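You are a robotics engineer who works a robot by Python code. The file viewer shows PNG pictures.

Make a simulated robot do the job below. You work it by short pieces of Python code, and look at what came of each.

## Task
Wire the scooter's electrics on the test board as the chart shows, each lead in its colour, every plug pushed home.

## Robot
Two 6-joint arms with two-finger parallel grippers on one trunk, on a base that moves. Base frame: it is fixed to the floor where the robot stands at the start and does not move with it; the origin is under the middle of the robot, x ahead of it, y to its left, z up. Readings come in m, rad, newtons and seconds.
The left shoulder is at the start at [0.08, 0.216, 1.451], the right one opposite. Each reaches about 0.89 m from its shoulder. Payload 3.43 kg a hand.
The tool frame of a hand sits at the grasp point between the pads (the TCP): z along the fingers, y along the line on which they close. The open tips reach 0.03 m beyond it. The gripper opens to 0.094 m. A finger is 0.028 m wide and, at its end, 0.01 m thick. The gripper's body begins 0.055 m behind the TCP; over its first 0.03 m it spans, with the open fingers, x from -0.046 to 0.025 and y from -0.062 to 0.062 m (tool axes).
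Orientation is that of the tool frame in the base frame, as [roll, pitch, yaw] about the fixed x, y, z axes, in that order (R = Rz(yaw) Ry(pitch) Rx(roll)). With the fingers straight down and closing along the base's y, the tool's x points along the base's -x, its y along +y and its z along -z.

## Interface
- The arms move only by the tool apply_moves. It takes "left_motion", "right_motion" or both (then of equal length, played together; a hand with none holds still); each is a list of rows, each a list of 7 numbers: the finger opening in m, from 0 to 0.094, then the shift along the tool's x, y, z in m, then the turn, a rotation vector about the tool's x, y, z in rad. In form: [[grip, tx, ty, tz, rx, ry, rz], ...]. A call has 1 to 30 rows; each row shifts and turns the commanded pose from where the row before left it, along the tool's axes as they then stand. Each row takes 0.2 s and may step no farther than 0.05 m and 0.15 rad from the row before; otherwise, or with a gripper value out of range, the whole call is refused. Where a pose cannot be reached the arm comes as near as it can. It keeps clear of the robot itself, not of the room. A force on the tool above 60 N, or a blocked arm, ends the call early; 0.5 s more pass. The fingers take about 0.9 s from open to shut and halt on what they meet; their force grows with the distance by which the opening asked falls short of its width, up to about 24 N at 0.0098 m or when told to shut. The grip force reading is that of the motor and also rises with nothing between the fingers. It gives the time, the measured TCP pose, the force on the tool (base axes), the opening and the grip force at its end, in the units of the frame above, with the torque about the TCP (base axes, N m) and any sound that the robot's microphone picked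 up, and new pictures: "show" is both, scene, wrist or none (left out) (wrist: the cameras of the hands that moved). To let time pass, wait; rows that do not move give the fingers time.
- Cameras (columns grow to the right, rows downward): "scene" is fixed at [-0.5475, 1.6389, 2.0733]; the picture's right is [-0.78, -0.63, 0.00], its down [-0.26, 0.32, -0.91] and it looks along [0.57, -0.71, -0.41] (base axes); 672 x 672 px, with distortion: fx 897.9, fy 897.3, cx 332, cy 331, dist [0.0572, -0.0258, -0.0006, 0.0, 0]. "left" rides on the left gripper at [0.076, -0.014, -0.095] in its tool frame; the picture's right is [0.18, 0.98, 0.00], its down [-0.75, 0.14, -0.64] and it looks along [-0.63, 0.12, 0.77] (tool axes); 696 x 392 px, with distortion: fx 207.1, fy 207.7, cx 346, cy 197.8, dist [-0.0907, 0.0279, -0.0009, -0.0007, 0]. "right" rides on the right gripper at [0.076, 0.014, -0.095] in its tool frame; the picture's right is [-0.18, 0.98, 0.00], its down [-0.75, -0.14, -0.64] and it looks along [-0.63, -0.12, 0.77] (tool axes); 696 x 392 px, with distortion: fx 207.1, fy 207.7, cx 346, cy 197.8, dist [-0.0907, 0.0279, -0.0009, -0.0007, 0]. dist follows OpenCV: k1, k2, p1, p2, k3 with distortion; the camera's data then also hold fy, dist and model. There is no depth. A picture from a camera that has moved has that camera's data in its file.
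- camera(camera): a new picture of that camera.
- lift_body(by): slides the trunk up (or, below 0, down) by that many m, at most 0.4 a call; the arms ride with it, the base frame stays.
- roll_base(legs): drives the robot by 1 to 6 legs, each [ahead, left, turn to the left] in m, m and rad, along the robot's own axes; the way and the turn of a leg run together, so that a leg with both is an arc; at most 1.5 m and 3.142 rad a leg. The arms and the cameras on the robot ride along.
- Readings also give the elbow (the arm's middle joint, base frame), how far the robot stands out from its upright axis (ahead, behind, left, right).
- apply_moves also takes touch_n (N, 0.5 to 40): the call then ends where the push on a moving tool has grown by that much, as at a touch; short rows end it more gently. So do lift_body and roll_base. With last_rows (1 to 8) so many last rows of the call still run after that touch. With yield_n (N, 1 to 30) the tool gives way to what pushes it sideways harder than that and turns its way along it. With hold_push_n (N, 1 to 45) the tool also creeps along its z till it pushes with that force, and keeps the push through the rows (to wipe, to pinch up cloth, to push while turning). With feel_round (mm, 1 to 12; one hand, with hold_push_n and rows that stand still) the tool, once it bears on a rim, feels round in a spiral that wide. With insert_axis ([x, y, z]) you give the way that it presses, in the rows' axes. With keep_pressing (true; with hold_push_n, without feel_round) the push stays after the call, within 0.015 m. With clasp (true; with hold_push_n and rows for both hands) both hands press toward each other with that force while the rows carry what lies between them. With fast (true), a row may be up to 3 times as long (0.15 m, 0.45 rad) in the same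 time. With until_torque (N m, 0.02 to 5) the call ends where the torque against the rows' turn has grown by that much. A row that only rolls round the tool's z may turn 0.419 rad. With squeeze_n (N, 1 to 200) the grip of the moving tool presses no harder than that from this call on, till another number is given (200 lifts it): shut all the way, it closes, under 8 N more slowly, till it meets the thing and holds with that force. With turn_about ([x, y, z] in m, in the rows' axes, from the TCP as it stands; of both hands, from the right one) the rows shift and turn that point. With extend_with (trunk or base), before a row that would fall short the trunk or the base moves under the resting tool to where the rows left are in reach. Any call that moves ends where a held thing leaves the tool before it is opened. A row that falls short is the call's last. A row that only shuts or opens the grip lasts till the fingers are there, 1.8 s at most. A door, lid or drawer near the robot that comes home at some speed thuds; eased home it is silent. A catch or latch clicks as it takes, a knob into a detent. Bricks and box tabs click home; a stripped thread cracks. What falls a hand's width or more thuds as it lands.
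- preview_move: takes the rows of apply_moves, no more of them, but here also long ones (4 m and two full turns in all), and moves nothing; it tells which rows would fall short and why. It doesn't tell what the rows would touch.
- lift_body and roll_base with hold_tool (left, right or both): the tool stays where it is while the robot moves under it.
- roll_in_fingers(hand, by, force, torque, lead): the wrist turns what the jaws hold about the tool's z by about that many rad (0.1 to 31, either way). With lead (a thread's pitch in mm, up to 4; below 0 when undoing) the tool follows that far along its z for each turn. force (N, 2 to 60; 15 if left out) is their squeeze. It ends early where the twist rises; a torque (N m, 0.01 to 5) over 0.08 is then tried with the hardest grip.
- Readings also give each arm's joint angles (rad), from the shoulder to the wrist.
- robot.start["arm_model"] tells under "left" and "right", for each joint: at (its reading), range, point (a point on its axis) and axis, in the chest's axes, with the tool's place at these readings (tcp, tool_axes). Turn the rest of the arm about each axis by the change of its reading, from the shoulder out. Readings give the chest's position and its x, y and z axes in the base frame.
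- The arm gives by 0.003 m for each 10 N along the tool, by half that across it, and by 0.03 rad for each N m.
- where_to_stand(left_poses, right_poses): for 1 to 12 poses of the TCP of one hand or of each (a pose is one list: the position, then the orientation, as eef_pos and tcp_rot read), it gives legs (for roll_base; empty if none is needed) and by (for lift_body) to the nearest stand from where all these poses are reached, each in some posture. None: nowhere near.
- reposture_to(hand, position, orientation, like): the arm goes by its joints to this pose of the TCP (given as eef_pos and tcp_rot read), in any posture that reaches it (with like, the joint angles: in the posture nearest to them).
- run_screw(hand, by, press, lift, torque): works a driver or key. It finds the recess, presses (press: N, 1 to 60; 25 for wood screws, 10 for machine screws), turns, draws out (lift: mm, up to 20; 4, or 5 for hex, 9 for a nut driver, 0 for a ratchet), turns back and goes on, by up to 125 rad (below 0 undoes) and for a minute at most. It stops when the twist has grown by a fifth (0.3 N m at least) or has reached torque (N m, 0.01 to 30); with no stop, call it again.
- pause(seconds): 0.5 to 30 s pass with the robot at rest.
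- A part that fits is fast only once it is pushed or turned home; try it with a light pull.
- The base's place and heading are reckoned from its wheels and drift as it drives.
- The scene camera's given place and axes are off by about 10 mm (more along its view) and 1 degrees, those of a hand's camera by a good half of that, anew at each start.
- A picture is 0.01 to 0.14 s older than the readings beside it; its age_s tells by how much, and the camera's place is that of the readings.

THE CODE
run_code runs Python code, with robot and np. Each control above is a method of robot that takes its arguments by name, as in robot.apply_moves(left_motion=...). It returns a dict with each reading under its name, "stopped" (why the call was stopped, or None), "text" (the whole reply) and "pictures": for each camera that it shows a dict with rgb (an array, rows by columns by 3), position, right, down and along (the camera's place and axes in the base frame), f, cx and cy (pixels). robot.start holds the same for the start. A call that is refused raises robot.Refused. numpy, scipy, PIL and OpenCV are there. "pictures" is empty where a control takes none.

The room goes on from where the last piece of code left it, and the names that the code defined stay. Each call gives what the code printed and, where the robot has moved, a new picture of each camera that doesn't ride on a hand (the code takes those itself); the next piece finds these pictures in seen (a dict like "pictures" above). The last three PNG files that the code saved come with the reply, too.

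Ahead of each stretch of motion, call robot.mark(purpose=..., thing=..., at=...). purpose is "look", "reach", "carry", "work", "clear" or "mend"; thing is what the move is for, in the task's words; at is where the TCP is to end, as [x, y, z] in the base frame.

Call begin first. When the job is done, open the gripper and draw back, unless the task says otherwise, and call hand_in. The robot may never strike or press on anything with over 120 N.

Request:
begin()

```text
The code runs in /workdir/runs/start0.
time: 0.0
left_eef_pos: [0.5226, 0.1386, 0.9995]
left_tcp_rot: [3.141, 0.0, 3.141]
left_contact_force: [-0.2, -0.3, 0.1]
left_wrist_torque: [0.01, 0.03, 0.02]
left_grip_width: 0.094
left_grasp_force: 0.1
left_joint angles: [-0.173, 0.297, 0.0, 1.674, 0.0, -1.97, 0.173]
left_elbow: [0.2183, 0.1914, 1.1164]
right_eef_pos: [0.5166, -0.2725, 0.9994]
right_tcp_rot: [-3.141, -0.001, -3.141]
right_contact_force: [0.7, 0.0, -0.3]
right_wrist_torque: [0.01, 0.02, 0.03]
right_grip_width: 0.0942
right_grasp_force: 0.0
right_joint angles: [0.129, 0.278, 0.0, 1.702, 0.0, -1.979, -0.129]
right_elbow: [0.2159, -0.2331, 1.1127]
trunk travel left (down, up): [-0.783, 0.057]
robot x, y, heading: [-0.0039, 0.0009, 0.001]
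stands out: [0.568, 0.332, 0.304, 0.335]
chest position: [0.0004, -0.0003, 1.4513]
chest axes: [[1.0, 0.0, -0.0002], [0.0, 1.0, 0.0], [0.0002, 0.0, 1.0]]
at 0 s; pictures: scene
```

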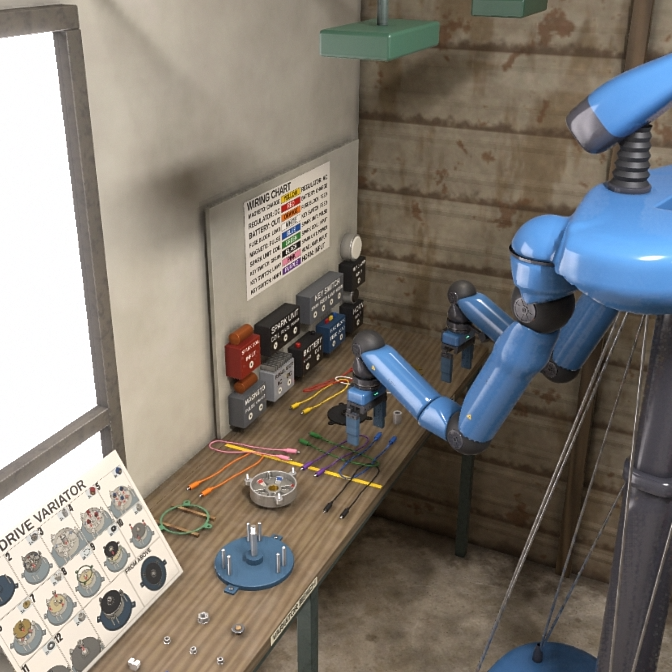

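```python
from PIL import Image
import cv2, json
print(robot.start.keys())
print(robot.start["arm_model"])
P={}
for c in ["scene","left","right"]:
    r=robot.camera(camera=c)
    print(r.keys() if c=="scene" else "")
    p=r["pictures"][c]
    P[c]=p
    print(c,{k:v for k,v in p.items() if k!="rgb"})
    im=Image.fromarray(p["rgb"])
    if c=="scene":
        im.crop((170,140,450,540)).resize((1120,1600),Image.LANCZOS).save("scene_c.png")
    else:
        im.resize((1392,784),Image.LANCZOS).save(c+".png")
```

```text
dict_keys(['stopped', 'text', 'time', 'left_eef_pos', 'left_tcp_rot', 'left_contact_force', 'left_wrist_torque', 'left_grip_width', 'left_grasp_force', 'left_joint angles', 'left_elbow', 'right_eef_pos', 'right_tcp_rot', 'right_contact_force', 'right_wrist_torque', 'right_grip_width', 'right_grasp_force', 'right_joint angles', 'right_elbow', 'trunk travel left (down, up)', 'robot x, y, heading', 'stands out', 'chest position', 'chest axes', 'pictures', 'arm_model'])
{'left': {'at': [-0.17314, 0.29671, 0.0, 1.67377, 0.0, -1.97048, 0.17314], 'range': [[-1.8675, 1.8675], [-1.15192, 2.16421], [0.0, 0.0], [0.03491, 2.56563], [-2.86234, 2.86234], [-2.00713, 2.00713], [-3.00197, 3.00197]], 'point': [[0.0796, 0.2157, 0.1021], [0.0796, 0.2157, 0.0002], [0.111, 0.2102, -0.1037], [0.219, 0.1913, -0.3355], [0.3254, 0.1727, -0.33], [0.5213, 0.1384, -0.246], [0.5213, 0.1384, -0.316]], 'axis': [[-0.0002, 0.0, 1.0], [-0.1723, -0.985, 0.0], [0.0, 0.0, 0.0], [-0.1723, -0.985, 0.0], [-0.9073, 0.1587, -0.3893], [-0.1723, -0.985, -0.0001], [-0.0002, 0.0, 1.0]], 'slides': [False, False, False, False, False, False, False], 'tcp': [0.5214, 0.1384, -0.451], 'tool_axes': [[-1.0, 0.0, -0.0002], [0.0, 1.0, 0.0], [0.0002, 0.0, -1.0]]}, 'right': {'at': [0.12933, 0.27803, 0.0, 1.70082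, 0.0, -1.97903, -0.12915], 'range': [[-1.8675, 1.8675], [-1.15192, 2.16421], [0.0, 0.0], [0.03491, 2.56563], [-2.86234, 2.86234], [-2.00713, 2.00713], [-3.00197, 3.00197]], 'point': [[0.0796, -0.2156, 0.1021], [0.0796, -0.2156, 0.0002], [0.1093, -0.2194, -0.1043], [0.2137, -0.233, -0.3381], [0.3207, -0.2469, -0.3317], [0.5173, -0.2725, -0.246], [0.5173, -0.2725, -0.316]], 'axis': [[0.0002, 0.0, -1.0], [-0.1289, -0.9917, 0.0], [0.0, 0.0, 0.0], [-0.1289, -0.9917, 0.0], [0.9101, -0.1183, 0.3971], [-0.1289, -0.9917, 0.0001], [0.0001, -0.0001, -1.0]], 'slides': [False, False, False, False, False, False, False], 'tcp': [0.5173, -0.2725, -0.451], 'tool_axes': [[-1.0, 0.0001, -0.0001], [0.0001, 1.0, -0.0001], [0.0001, -0.0001, -1.0]]}}
dict_keys(['stopped', 'text', 'taken', 'pictures'])
scene {'position': array([-0.5475,  1.6389,  2.0733]), 'right': array([-0.7792, -0.6267,  0.    ]), 'down': array([-0.2556,  0.3177, -0.9131]), 'along': array([ 0.5723, -0.7115, -0.4078]), 'f': 897.9, 'cx': 332.0, 'cy': 331.0, 'fy': 897.3, 'dist': array([ 0.0572, -0.0258, -0.0006,  0.    ,  0.    ]), 'model': 'radial', 'age_s': 0.035}

left {'position': array([0.4471, 0.1242, 1.0939]), 'right': array([-1.825e-01,  9.832e-01,  4.000e-04]), 'down': array([0.7545, 0.1398, 0.6411]), 'along': array([ 0.6303,  0.1174, -0.7673]), 'f': 207.1, 'cx': 346.0, 'cy': 197.8, 'fy': 207.7, 'dist': array([-0.0907,  0.0279, -0.0009, -0.0007,  0.    ]), 'model': 'radial', 'age_s': 0.05}

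right {'position': array([ 0.4411, -0.2583,  1.0941]), 'right': array([0.1856, 0.9826, 0.0012]), 'down': array([ 0.7545, -0.1433,  0.6404]), 'along': array([ 0.6296, -0.118 , -0.768 ]), 'f': 207.1, 'cx': 346.0, 'cy': 197.8, 'fy': 207.7, 'dist': array([-0.0907,  0.0279, -0.0009, -0.0007,  0.    ]), 'model': 'radial', 'age_s': 0.045}
at 0 s; pictures: scene_c.png, left.png, right.png
```

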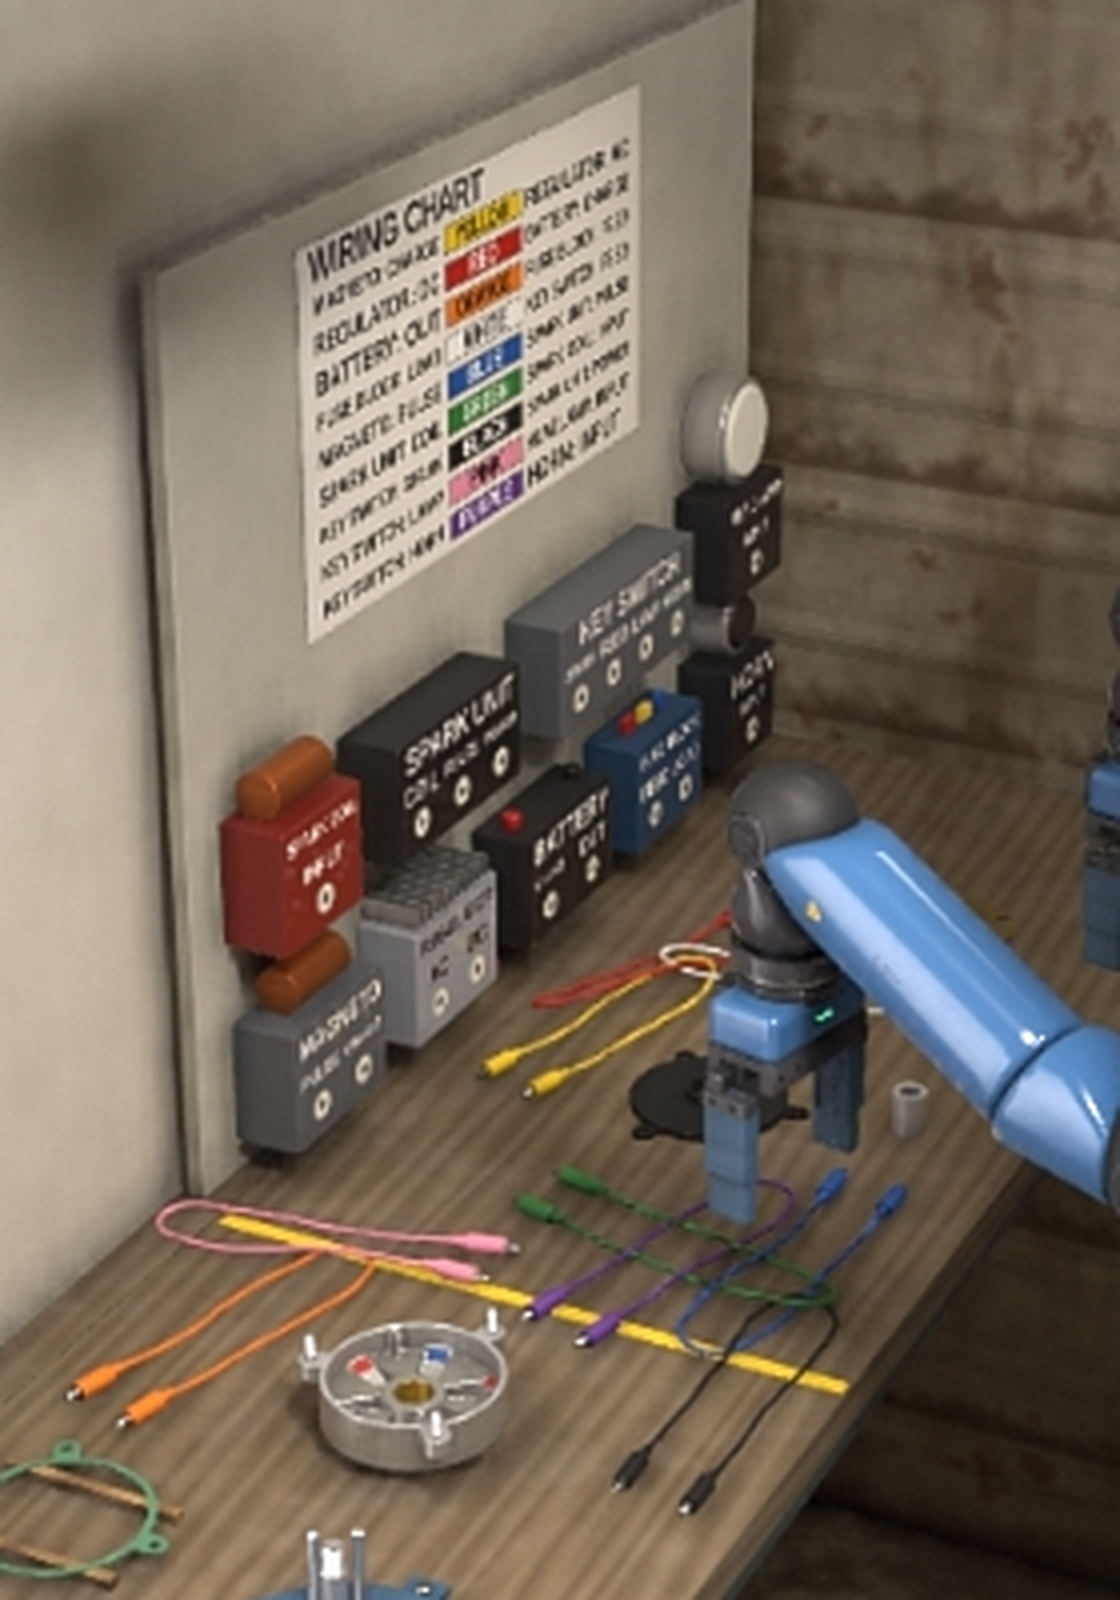

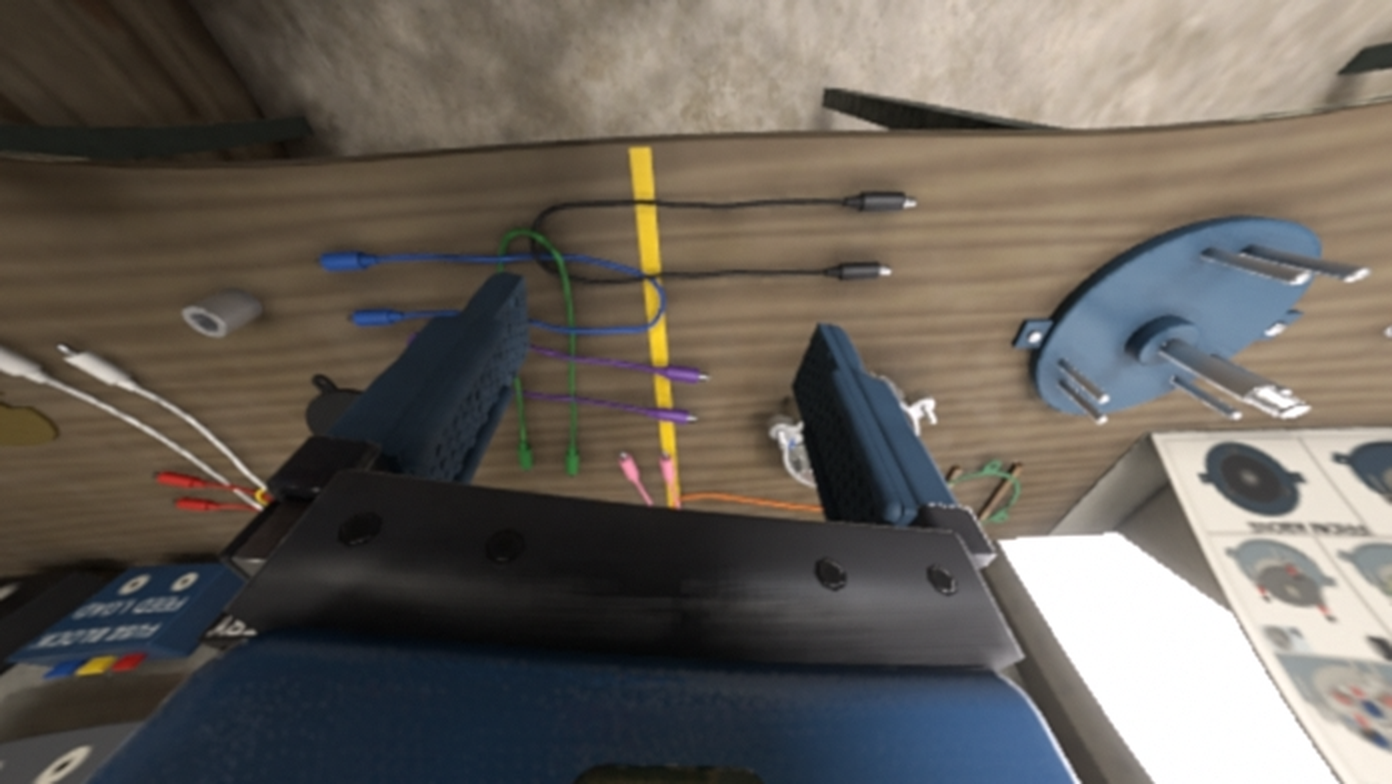

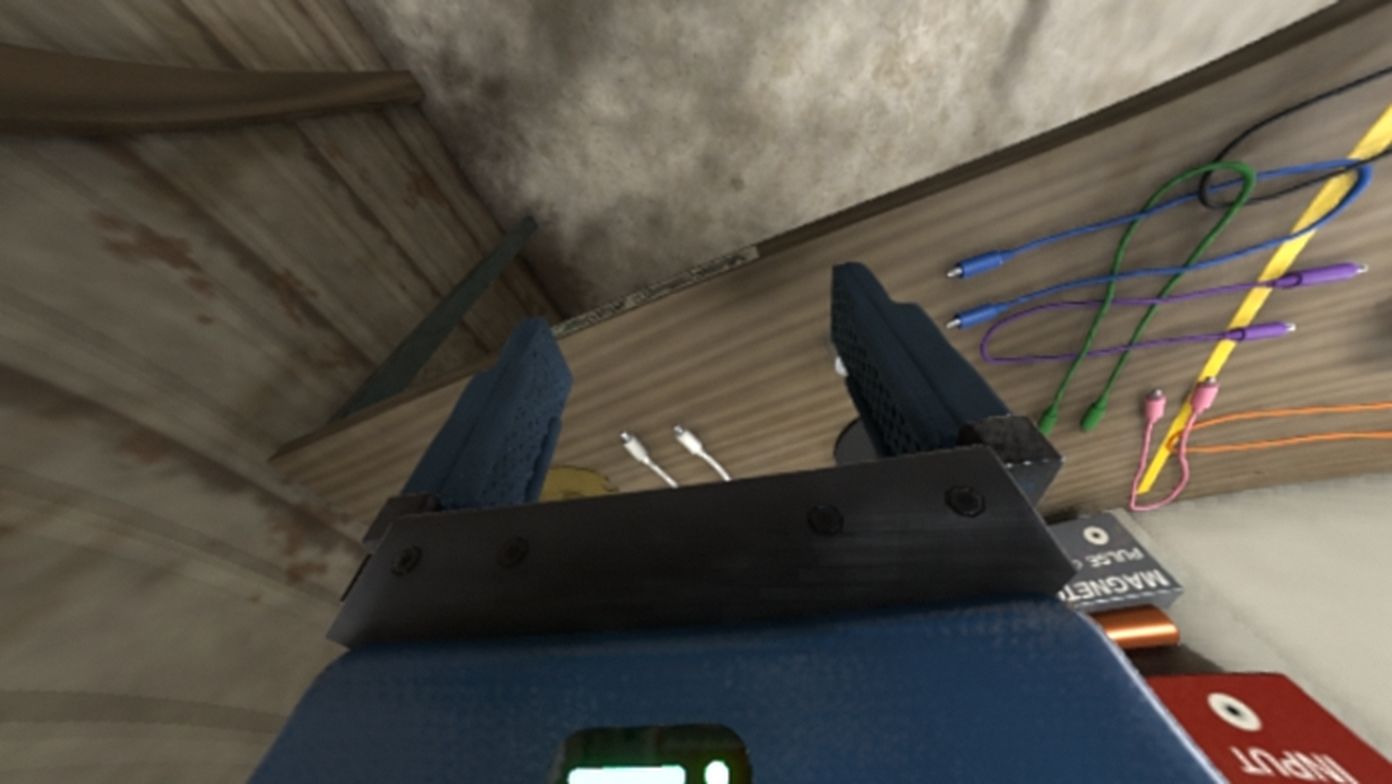

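```python
from scipy.spatial.transform import Rotation as Rot
from PIL import ImageDraw
np.set_printoptions(precision=4,suppress=True,linewidth=150)
def KD(p):
    return np.array([[p['f'],0,p['cx']],[0,p['fy'],p['cy']],[0,0,1.]]),np.array(p['dist'],float)
def Rc(p):
    M=np.array([p['right'],p['down'],p['along']],float).T
    U,_,V=np.linalg.svd(M); return U@V
def proj(p,X):
    X=np.atleast_2d(np.array(X,float)); K,D=KD(p)
    Xc=(X-p['position'])@Rc(p)
    uv,_=cv2.projectPoints(Xc,np.zeros(3),np.zeros(3),K,D)
    return uv.reshape(-1,2)
def ray(p,uv):
    K,D=KD(p)
    n=cv2.undistortPointsIter(np.array([[uv]],float),K,D,None,None,(cv2.TERM_CRITERIA_COUNT|cv2.TERM_CRITERIA_EPS,100,1e-10))[0,0]
    d=Rc(p)@np.array([n[0],n[1],1.]); return d/np.linalg.norm(d)
def hit(p,uv,ax,val):
    d=ray(p,uv); t=(val-p['position'][ax])/d[ax]; return p['position']+t*d
def tri(obs):
    A=np.zeros((3,3));b=np.zeros(3)
    for p,uv in obs:
        d=ray(p,uv);M=np.eye(3)-np.outer(d,d);A+=M;b+=M@p['position']
    X=np.linalg.solve(A,b)
    return X,[np.round(proj(p,X)[0]-uv,1) for p,uv in obs]
def zoom(p,box,s,name,grid=10,marks=None):
    im=Image.fromarray(p['rgb'] if isinstance(p,dict) else p).crop(box)
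    im=im.resize((im.width*s,im.height*s),Image.BICUBIC)
    d=ImageDraw.Draw(im)
    if grid:
        for u in range((box[0]//grid+1)*grid,box[2],grid):
            x=(u-box[0]+.5)*s; d.line([x,0,x,8],fill=(0,255,255)); d.text((x-8,9),str(u),fill=(0,255,255))
        for v in range((box[1]//grid+1)*grid,box[3],grid):
            y=(v-box[1]+.5)*s; d.line([0,y,8,y],fill=(0,255,255)); d.text((10,y-5),str(v),fill=(0,255,255))
    if marks is not None:
        for u,v in marks:
            x=(u-box[0]+.5)*s;y=(v-box[1]+.5)*s
            d.line([x-6,y,x+6,y],fill=(255,0,255));d.line([x,y-6,x,y+6],fill=(255,0,255))
    im.save(name); return im
def s4(x,y): return (170+(x+.5)/4-.5,140+(y+.5)/4-.5)
def w2(x,y): return ((x+.5)/2-.5,(y+.5)/2-.5)
S,L,R=P['scene'],P['left'],P['right']
print('purple1',tri([(L,w2(708,377)),(R,w2(1366,268)),(S,s4(578,1345))]))
print('purple2',tri([(L,w2(695,419)),(R,w2(1294,327)),(S,s4(526,1318))]))
print('white1',tri([(L,w2(60,347)),(R,w2(676,427))]))
print('black1',tri([(L,w2(915,203)),(S,s4(682,1511))]))
print('black2',tri([(L,w2(890,271)),(S,s4(614,1490))]))
print('pink1',tri([(L,w2(622,455)),(R,w2(1158,391)),(S,s4(521,1249))]))
print('mag pulse',tri([(R,w2(1096,536)),(S,s4(322,1105))]))
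print('coil',tri([(R,w2(1235,712)),(S,s4(325,898))]))
print('fuse feed',tri([(L,w2(184,581)),(S,s4(656,812))]))
print('fuse load',tri([(L,w2(135,584)),(S,s4(686,787))]))
# rectify chart
src=np.float32([s4(296,250),s4(640,84),s4(638,430),s4(309,643)])
H=cv2.getPerspectiveTransform(src,np.float32([[0,0],[1400,0],[1400,900],[0,900]]))
Image.fromarray(cv2.warpPerspective(S['rgb'],H,(1400,900),flags=cv2.INTER_CUBIC)).save('chart.png')
zoom(S,(220,230,375,435),7,'boxes.png')
```

```text
purple1 (array([0.6546, 0.1855, 0.8242]), [array([5.6, 4.8]), array([-10.3,  11.5]), array([7.5, 4.7])])
purple2 (array([0.7009, 0.1837, 0.8244]), [array([5.4, 3.6]), array([-7.2,  9.7]), array([6.7, 4.6])])
white1 (array([ 0.6931, -0.3195,  0.835 ]), [array([ 0.9, -3.8]), array([0.5, 3.3])])
black1 (array([0.5018, 0.2811, 0.8287]), [array([ 0.7, 13.2]), array([6.3, 3. ])])
black2 (array([0.5485, 0.2881, 0.8243]), [array([ 0.4, 11.2]), array([5.7, 3.7])])
pink1 (array([0.7582, 0.1231, 0.8242]), [array([5.6, 2.2]), array([-3.5,  8.5]), array([6.2, 4.2])])
mag pulse (array([0.9446, 0.1288, 0.8649]), [array([1.4, 6.3]), array([1.6, 4.9])])
coil (array([0.9482, 0.1187, 1.0188]), [array([4. , 8.4]), array([0.4, 3.9])])
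fuse feed (array([ 1.1467, -0.492 ,  0.8259]), [array([ 8.3, -2.2]), array([ 3., -3.])])
fuse load (array([ 1.1475, -0.5382,  0.8323]), [array([11.2, -2.1]), array([ 3.9, -3. ])])
at 0 s; pictures: chart.png, boxes.png
```

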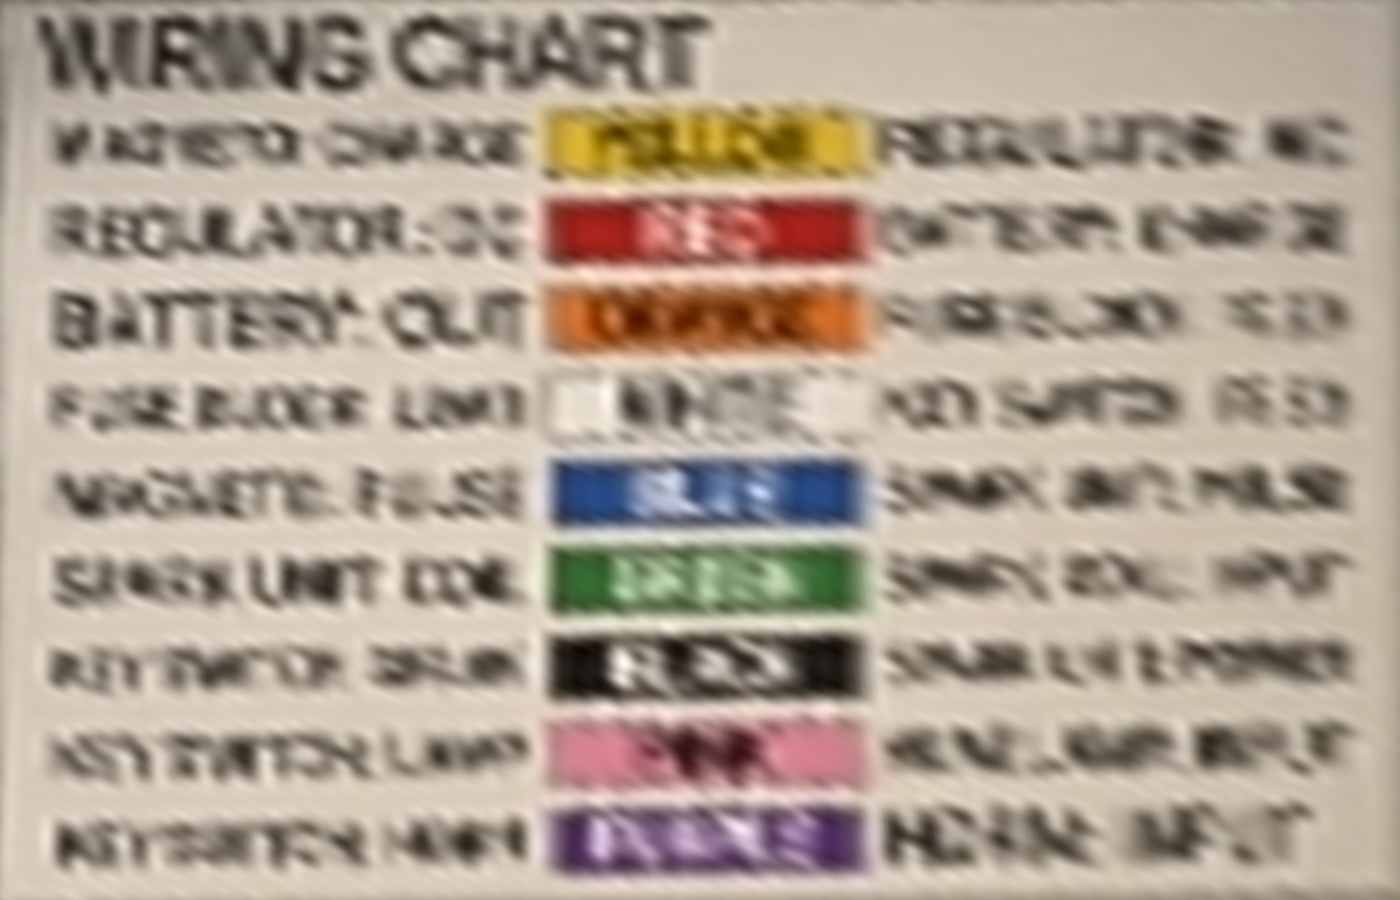

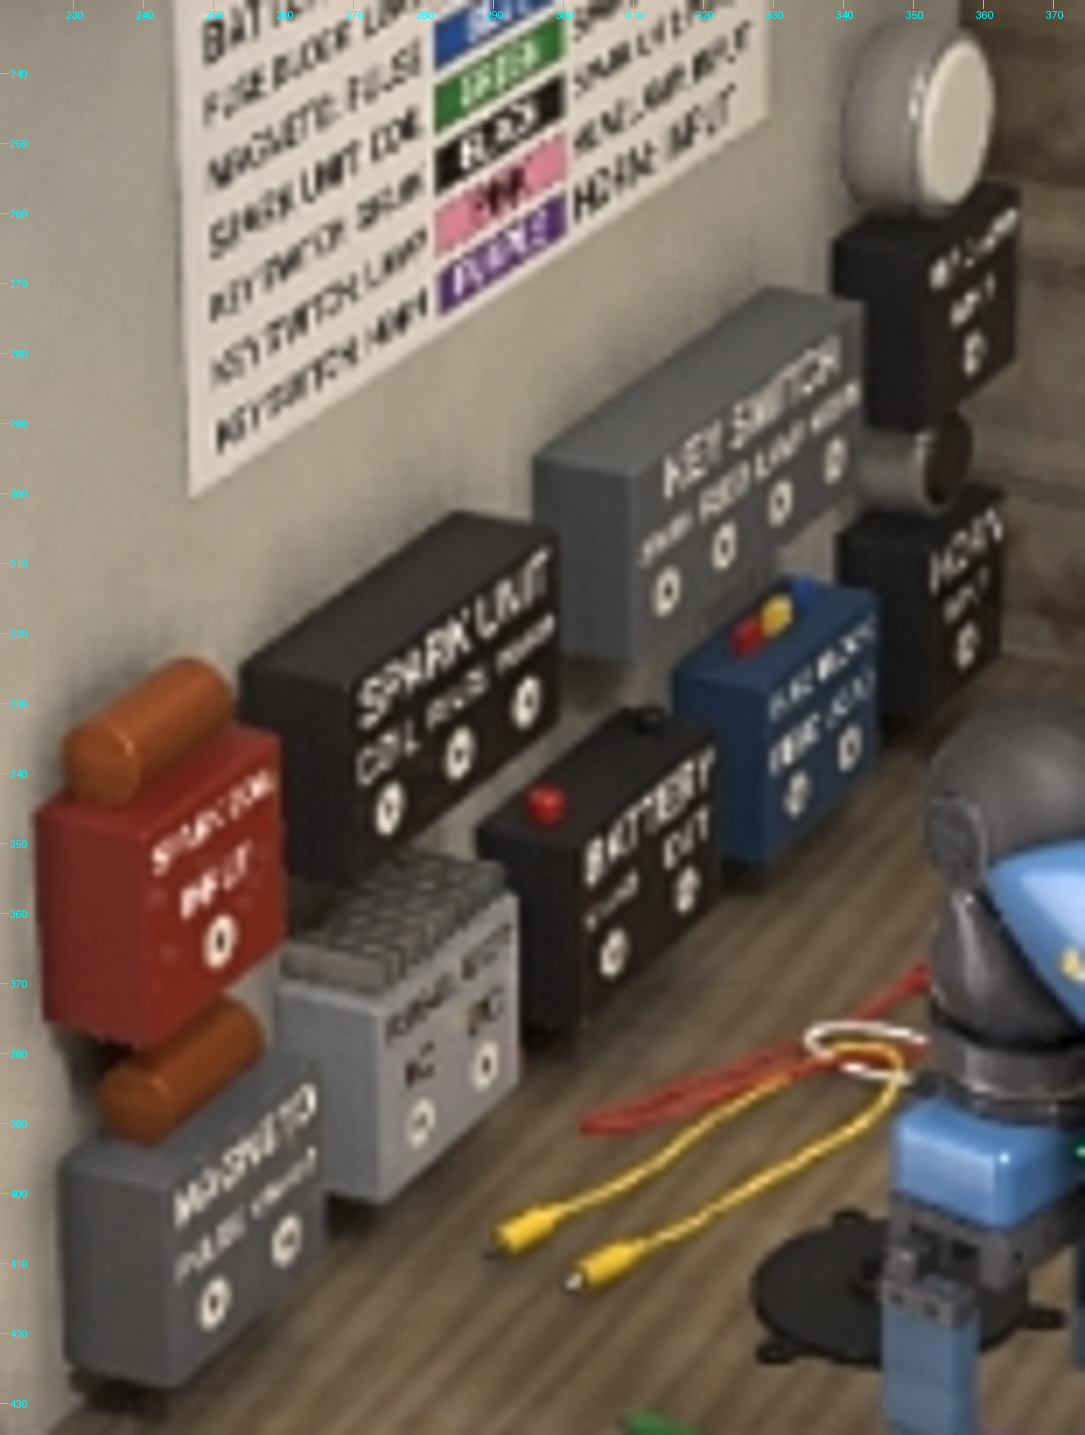

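```python
zoom(L,(150,60,480,260),5,'a.png')
zoom(R,(460,60,696,290),6,'b.png')
zoom(S,(180,400,410,530),7,'c.png')
```

```text
at 0 s; pictures: a.png, b.png, c.png
```

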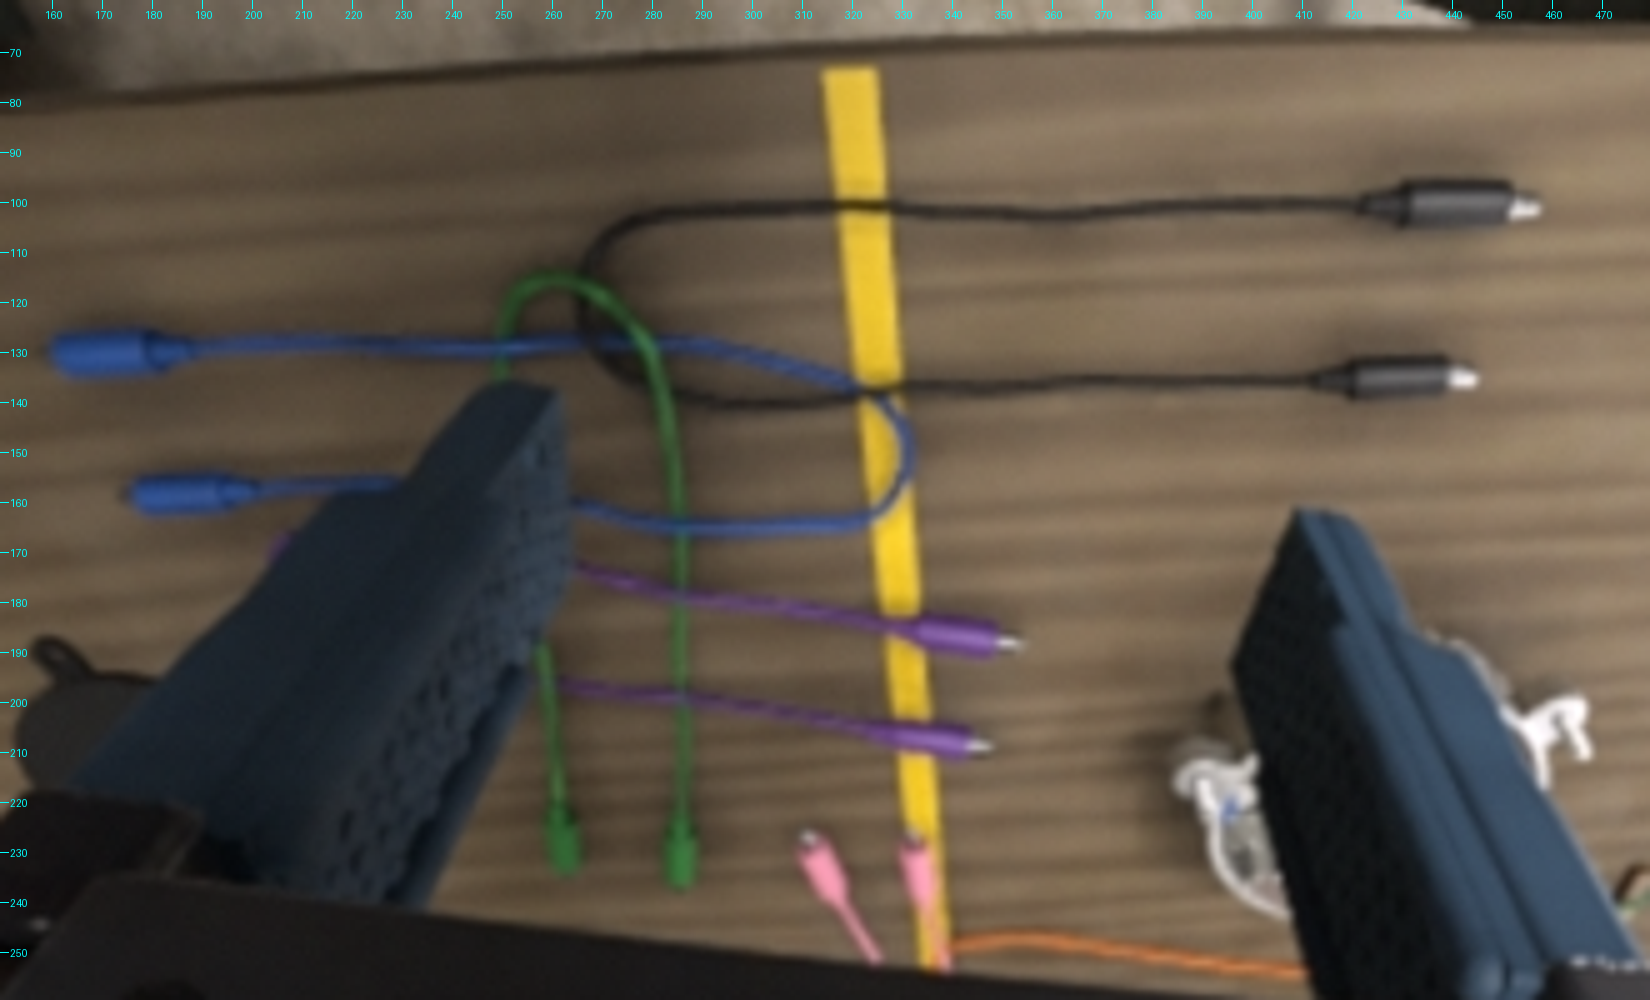

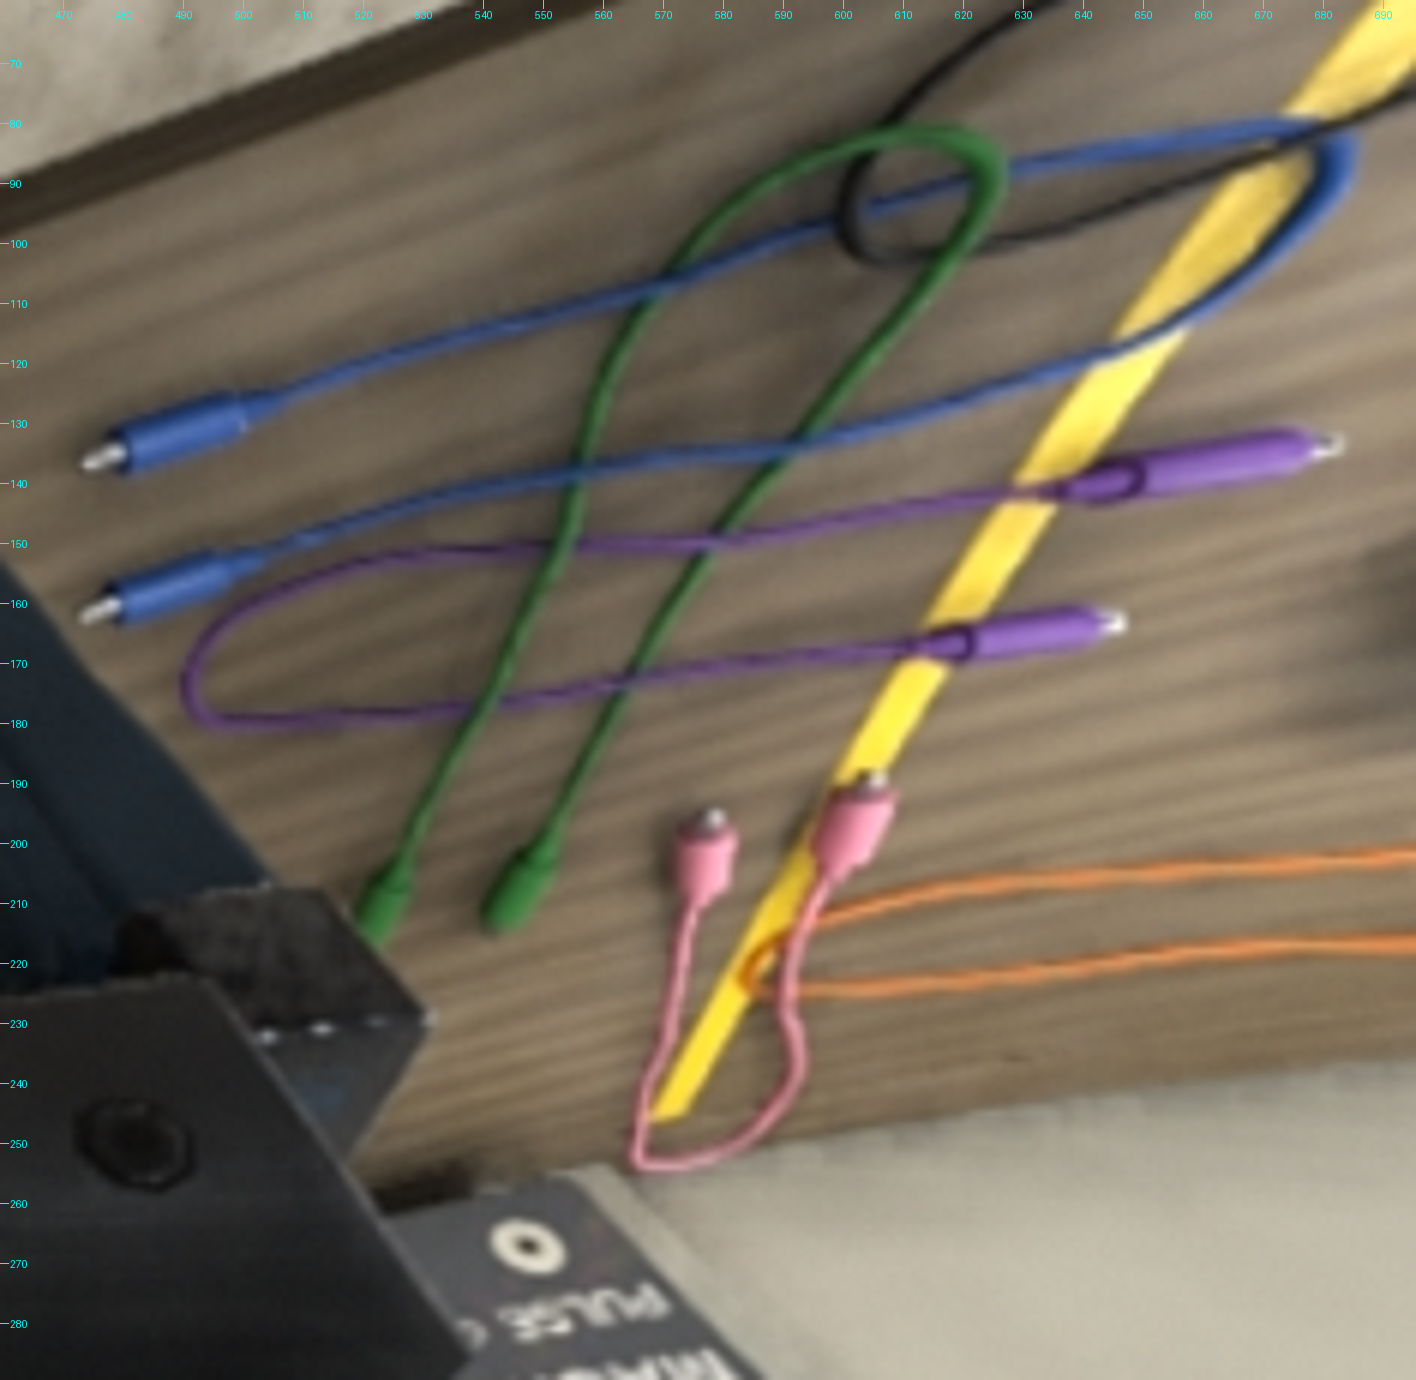

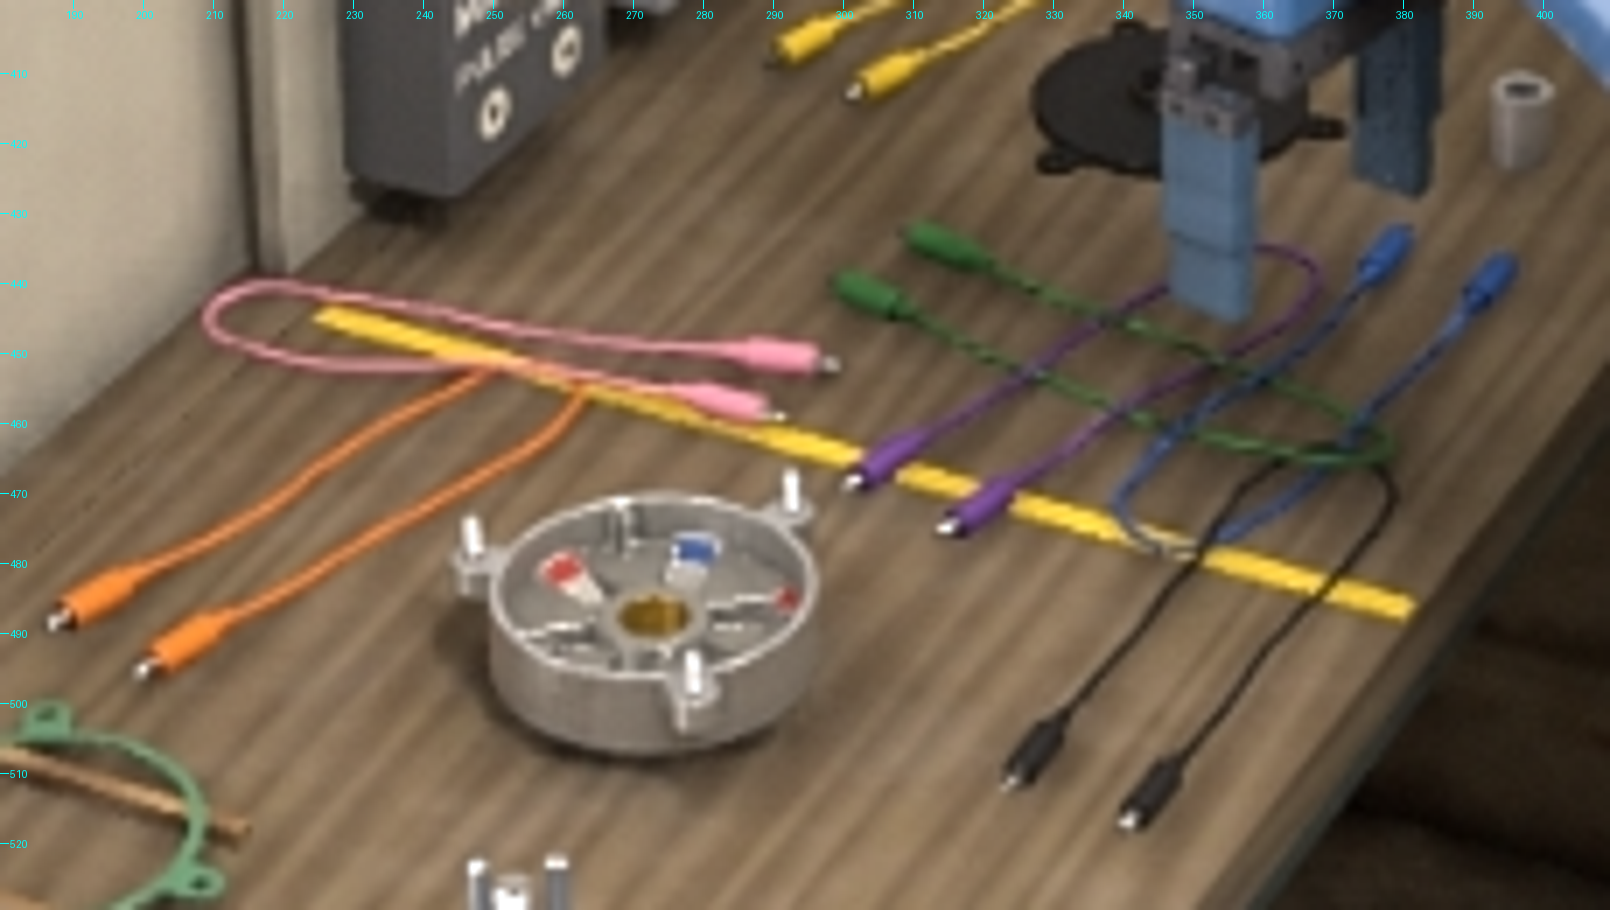

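```python
from scipy.optimize import least_squares
def zc(box,s): return lambda x,y:(box[0]+x/s-.5,box[1]+y/s-.5)
a=zc((150,60),5);b=zc((460,60),6);c=zc((180,400),7);bx=zc((220,230),7)
VIEWS={'S0':('scene',S),'L0':('left',L),'R0':('right',R)}
OBS=[]
def ob(n,v,uv,sig=0.7): OBS.append((n,v,np.array(uv,float),sig))
ob('pur1','L0',a(1024,644));ob('pur1','R0',b(1342,443));ob('pur1','S0',c(942,530))
ob('pur2','L0',a(992,747));ob('pur2','R0',b(1126,622));ob('pur2','S0',c(848,485))
ob('blk1','L0',a(1541,209));ob('blk1','S0',c(1123,826))
ob('blk2','L0',a(1478,379));ob('blk2','S0',c(1006,787))
ob('pnk1','L0',a(807,835));ob('pnk1','R0',b(715,816));ob('pnk1','S0',c(836,365))
ob('pnk2','L0',a(915,835));ob('pnk2','R0',b(877,776));ob('pnk2','S0',c(783,417))
ob('blu1c','L0',a(100,353),1);ob('blu1c','R0',b(183,434),1);ob('blu1c','S0',c(1494,276),1)
ob('blu2c','L0',a(176,494),1);ob('blu2c','R0',b(172,588),1);ob('blu2c','S0',c(1390,248),1)
ob('grn1c','L0',a(681,858),1);ob('grn1c','R0',b(514,897),1);ob('grn1c','S0',c(862,290),1)
ob('grn2c','L0',a(564,845),1);ob('grn2c','S0',c(935,239),1)
ob('tapeN','L0',a(850,68));ob('tapeN','S0',c(1412,609))
ob('tapeF','R0',b(668,1117));ob('tapeF','S0',c(320,313))
ob('wht1','L0',w2(60,347),1);ob('wht1','R0',w2(676,427),1)
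ob('bush','L0',w2(205,321),1);ob('bush','S0',c(1522,89),1)
SOCK=dict(coil_in=(220,942),su_coil=(389,808),su_pulse=(458,753),su_power=(526,700),ks_spark=(666,593),ks_feed=(724,546),ks_lamp=(780,502),ks_horn=(834,459),lamp_in=(973,355),
 mag_pulse=(213,1302),mag_charge=(286,1240),reg_ac=(420,1123),reg_dc=(485,1066),bat_charge=(614,954),bat_out=(686,890),fuse_feed=(797,795),fuse_load=(850,749),horn_in=(966,646))
for n,xy in SOCK.items(): ob(n,'S0',bx(*xy),0.4)
ob('mag_pulse','R0',b(527,1246),.5);ob('coil_in','R0',w2(1235,712),.7)
ob('fuse_feed','L0',w2(184,581),.5);ob('fuse_load','L0',w2(135,584),.5)
UP=list(SOCK)[:9];LO=list(SOCK)[9:]
ONTAB={'pur1':.006,'pur2':.006,'blk1':.006,'blk2':.006,'pnk1':.006,'pnk2':.006,'blu1c':.006,'blu2c':.006,'grn1c':.006,'grn2c':.006,'tapeN':0,'tapeF':0,'wht1':.006}
CAL={k:np.zeros(6) for k in['scene','left','right']}
def corr(p,c6):
    q=dict(p);M=Rc(p);q['position']=np.array(p['position'])+M@c6[:3]
    M2=M@Rot.from_rotvec(c6[3:]).as_matrix()
    q['right'],q['down'],q['along']=M2.T;return q
PT={};G=np.array([0.83,0.93,0.0,0.88,1.03])
def BA(verbose=True):
    global G
    names=sorted({o[0] for o in OBS})
    x0=[CAL['scene'],CAL['left'],CAL['right'],G]
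    for n in names:
        if n not in PT:
            oo=[(corr(VIEWS[o[1]][1],CAL[VIEWS[o[1]][0]]),o[2]) for o in OBS if o[0]==n]
            PT[n]=tri(oo)[0] if len(oo)>1 else hit(oo[0][0],oo[0][1],0,G[1])
        x0.append(PT[n])
    x0=np.concatenate(x0);ix={n:i for i,n in enumerate(names)}
    byv={}
    for o in OBS: byv.setdefault(o[1],[]).append(o)
    def f(x,det=False):
        cal=dict(scene=x[:6],left=x[6:12],right=x[12:18]);g=x[18:23];X=x[23:].reshape(-1,3)
        r=[];D=[]
        for v,oo in byv.items():
            q=corr(VIEWS[v][1],cal[VIEWS[v][0]])
            e=proj(q,X[[ix[o[0]] for o in oo]])-np.array([o[2] for o in oo])
            r.append((e/np.array([o[3] for o in oo])[:,None]).ravel())
            D+=[(o[0],v,ee) for o,ee in zip(oo,e)]
        if det: return D
        r.append(cal['scene']/np.array([.01,.01,.02,.015,.015,.015]))
        for h in('left','right'): r.append(cal[h]/np.array([.004,.004,.006,.008,.008,.008]))
        r.append([(X[ix[n],2]-g[0]-h)/.001 for n,h in ONTAB.items() if n in ix])
        r.append([(X[ix[n],0]-g[1]-g[2]*(X[ix[n],1]+.2))/.0005 for n in SOCK])
        r.append([g[2]/.03])
        return np.concatenate(r)
    s=least_squares(f,x0,loss='soft_l1',x_scale=0.01)
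    x=s.x;CAL['scene'],CAL['left'],CAL['right']=x[:6],x[6:12],x[12:18];G=x[18:23]
    for n in names: PT[n]=x[23:].reshape(-1,3)[ix[n]]
    if verbose:
        print('cost',s.cost,CAL,'G',G)
        for n,v,e in f(x,True):
            if np.abs(e).max()>1.2: print(' res',n,v,e.round(1))
BA()
for n in PT: print(n,PT[n])
```

```text
cost 12.758355887393883 {'scene': array([-0.0032, -0.0019,  0.0147, -0.0053,  0.0182,  0.001 ]), 'left': array([ 0.0033, -0.0024, -0.0006, -0.001 ,  0.0041,  0.0051]), 'right': array([-0.0019,  0.0024,  0.0008, -0.0093,  0.011 ,  0.0008])} G [ 0.8271  0.9741 -0.2055  0.6518  0.3412]
bat_charge [ 0.9762 -0.2105  0.8769]
bat_out [ 0.9897 -0.2761  0.878 ]
blk1 [0.4836 0.2745 0.8332]
blk2 [0.5275 0.2797 0.8328]
blu1c [ 0.5828 -0.0844  0.8337]
blu2c [ 0.6246 -0.0767  0.8336]
bush [ 0.6316 -0.1747  0.8569]
coil_in [0.9127 0.0985 1.0233]
fuse_feed [ 1.0119 -0.3841  0.8775]
fuse_load [ 1.0225 -0.4355  0.8781]
grn1c [0.7617 0.0696 0.8328]
grn2c [0.7618 0.0257 0.8331]
horn_in [ 1.0479 -0.559   0.8799]
ks_feed [ 0.9969 -0.311   1.0259]
ks_horn [ 1.0186 -0.4165  1.0271]
ks_lamp [ 1.0078 -0.3639  1.0264]
ks_spark [ 0.986  -0.258   1.0248]
lamp_in [ 1.0481 -0.5602  1.0257]
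mag_charge [0.9211 0.0576 0.8751]
mag_pulse [0.9104 0.1103 0.8747]
pnk1 [0.737  0.1165 0.8331]
pnk2 [0.7297 0.1555 0.8329]
pur1 [0.6368 0.1774 0.833 ]
pur2 [0.6814 0.1761 0.8335]
reg_ac [ 0.9425 -0.0462  0.8759]
reg_dc [ 0.9534 -0.0993  0.8764]
su_coil [ 0.9386 -0.0273  1.0239]
su_power [ 0.9611 -0.137   1.0251]
su_pulse [ 0.9497 -0.0815  1.0248]
tapeF [0.9166 0.2009 0.827 ]
tapeN [0.4868 0.1061 0.827 ]
wht1 [ 0.6957 -0.3185  0.833 ]
at 0 s; pictures: none, as the robot has not moved
```

```python
def C(v): return corr(VIEWS[v][1],CAL[VIEWS[v][0]])
def ortho(p,z,x0,x1,y0,y1,res=0.001,name=None,grid=0.1,mask=None):
    xs=np.arange(x1,x0,-res);ys=np.arange(y1,y0,-res)
    XX,YY=np.meshgrid(xs,ys,indexing='ij')
    X=np.stack([XX.ravel(),YY.ravel(),np.full(XX.size,z)],1)
    Xc=(X-p['position'])@Rc(p);K,D=KD(p)
    n=Xc[:,:2]/Xc[:,2:];r2=(n**2).sum(1);rad=1+D[0]*r2+D[1]*r2**2
    u=n[:,0]*rad+2*D[2]*n[:,0]*n[:,1]+D[3]*(r2+2*n[:,0]**2)
    v=n[:,1]*rad+D[2]*(r2+2*n[:,1]**2)+2*D[3]*n[:,0]*n[:,1]
    u=u*K[0,0]+K[0,2];v=v*K[1,1]+K[1,2];u[Xc[:,2]<=0]=-10
    im=cv2.remap(p['rgb'],u.reshape(XX.shape).astype('f4'),v.reshape(XX.shape).astype('f4'),cv2.INTER_CUBIC)
    im=Image.fromarray(im);d=ImageDraw.Draw(im)
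    for x in np.arange(np.ceil(x0/grid)*grid,x1,grid):
        for y in np.arange(np.ceil(y0/grid)*grid,y1,grid):
            px,py=(y1-y)/res,(x1-x)/res
            d.line([px-4,py,px+4,py],fill=(0,255,255));d.line([px,py-4,px,py+4],fill=(0,255,255))
        d.text((2,(x1-x)/res),'%.3f'%x,fill=(0,255,255))
    for y in np.arange(np.ceil(y0/grid)*grid,y1,grid): d.text(((y1-y)/res,2),'%.3f'%y,fill=(0,255,255))
    if name: im.save(name)
    return im
ortho(C('S0'),0.831,0.4,1.15,-0.7,0.6,0.0008,'a.png')
ortho(C('L0'),0.831,0.4,1.15,-0.7,0.6,0.0008,'b.png')
ortho(C('R0'),0.831,0.4,1.15,-0.7,0.6,0.0008,'c.png');
```

```text
at 0 s; pictures: a.png, b.png, c.png
```

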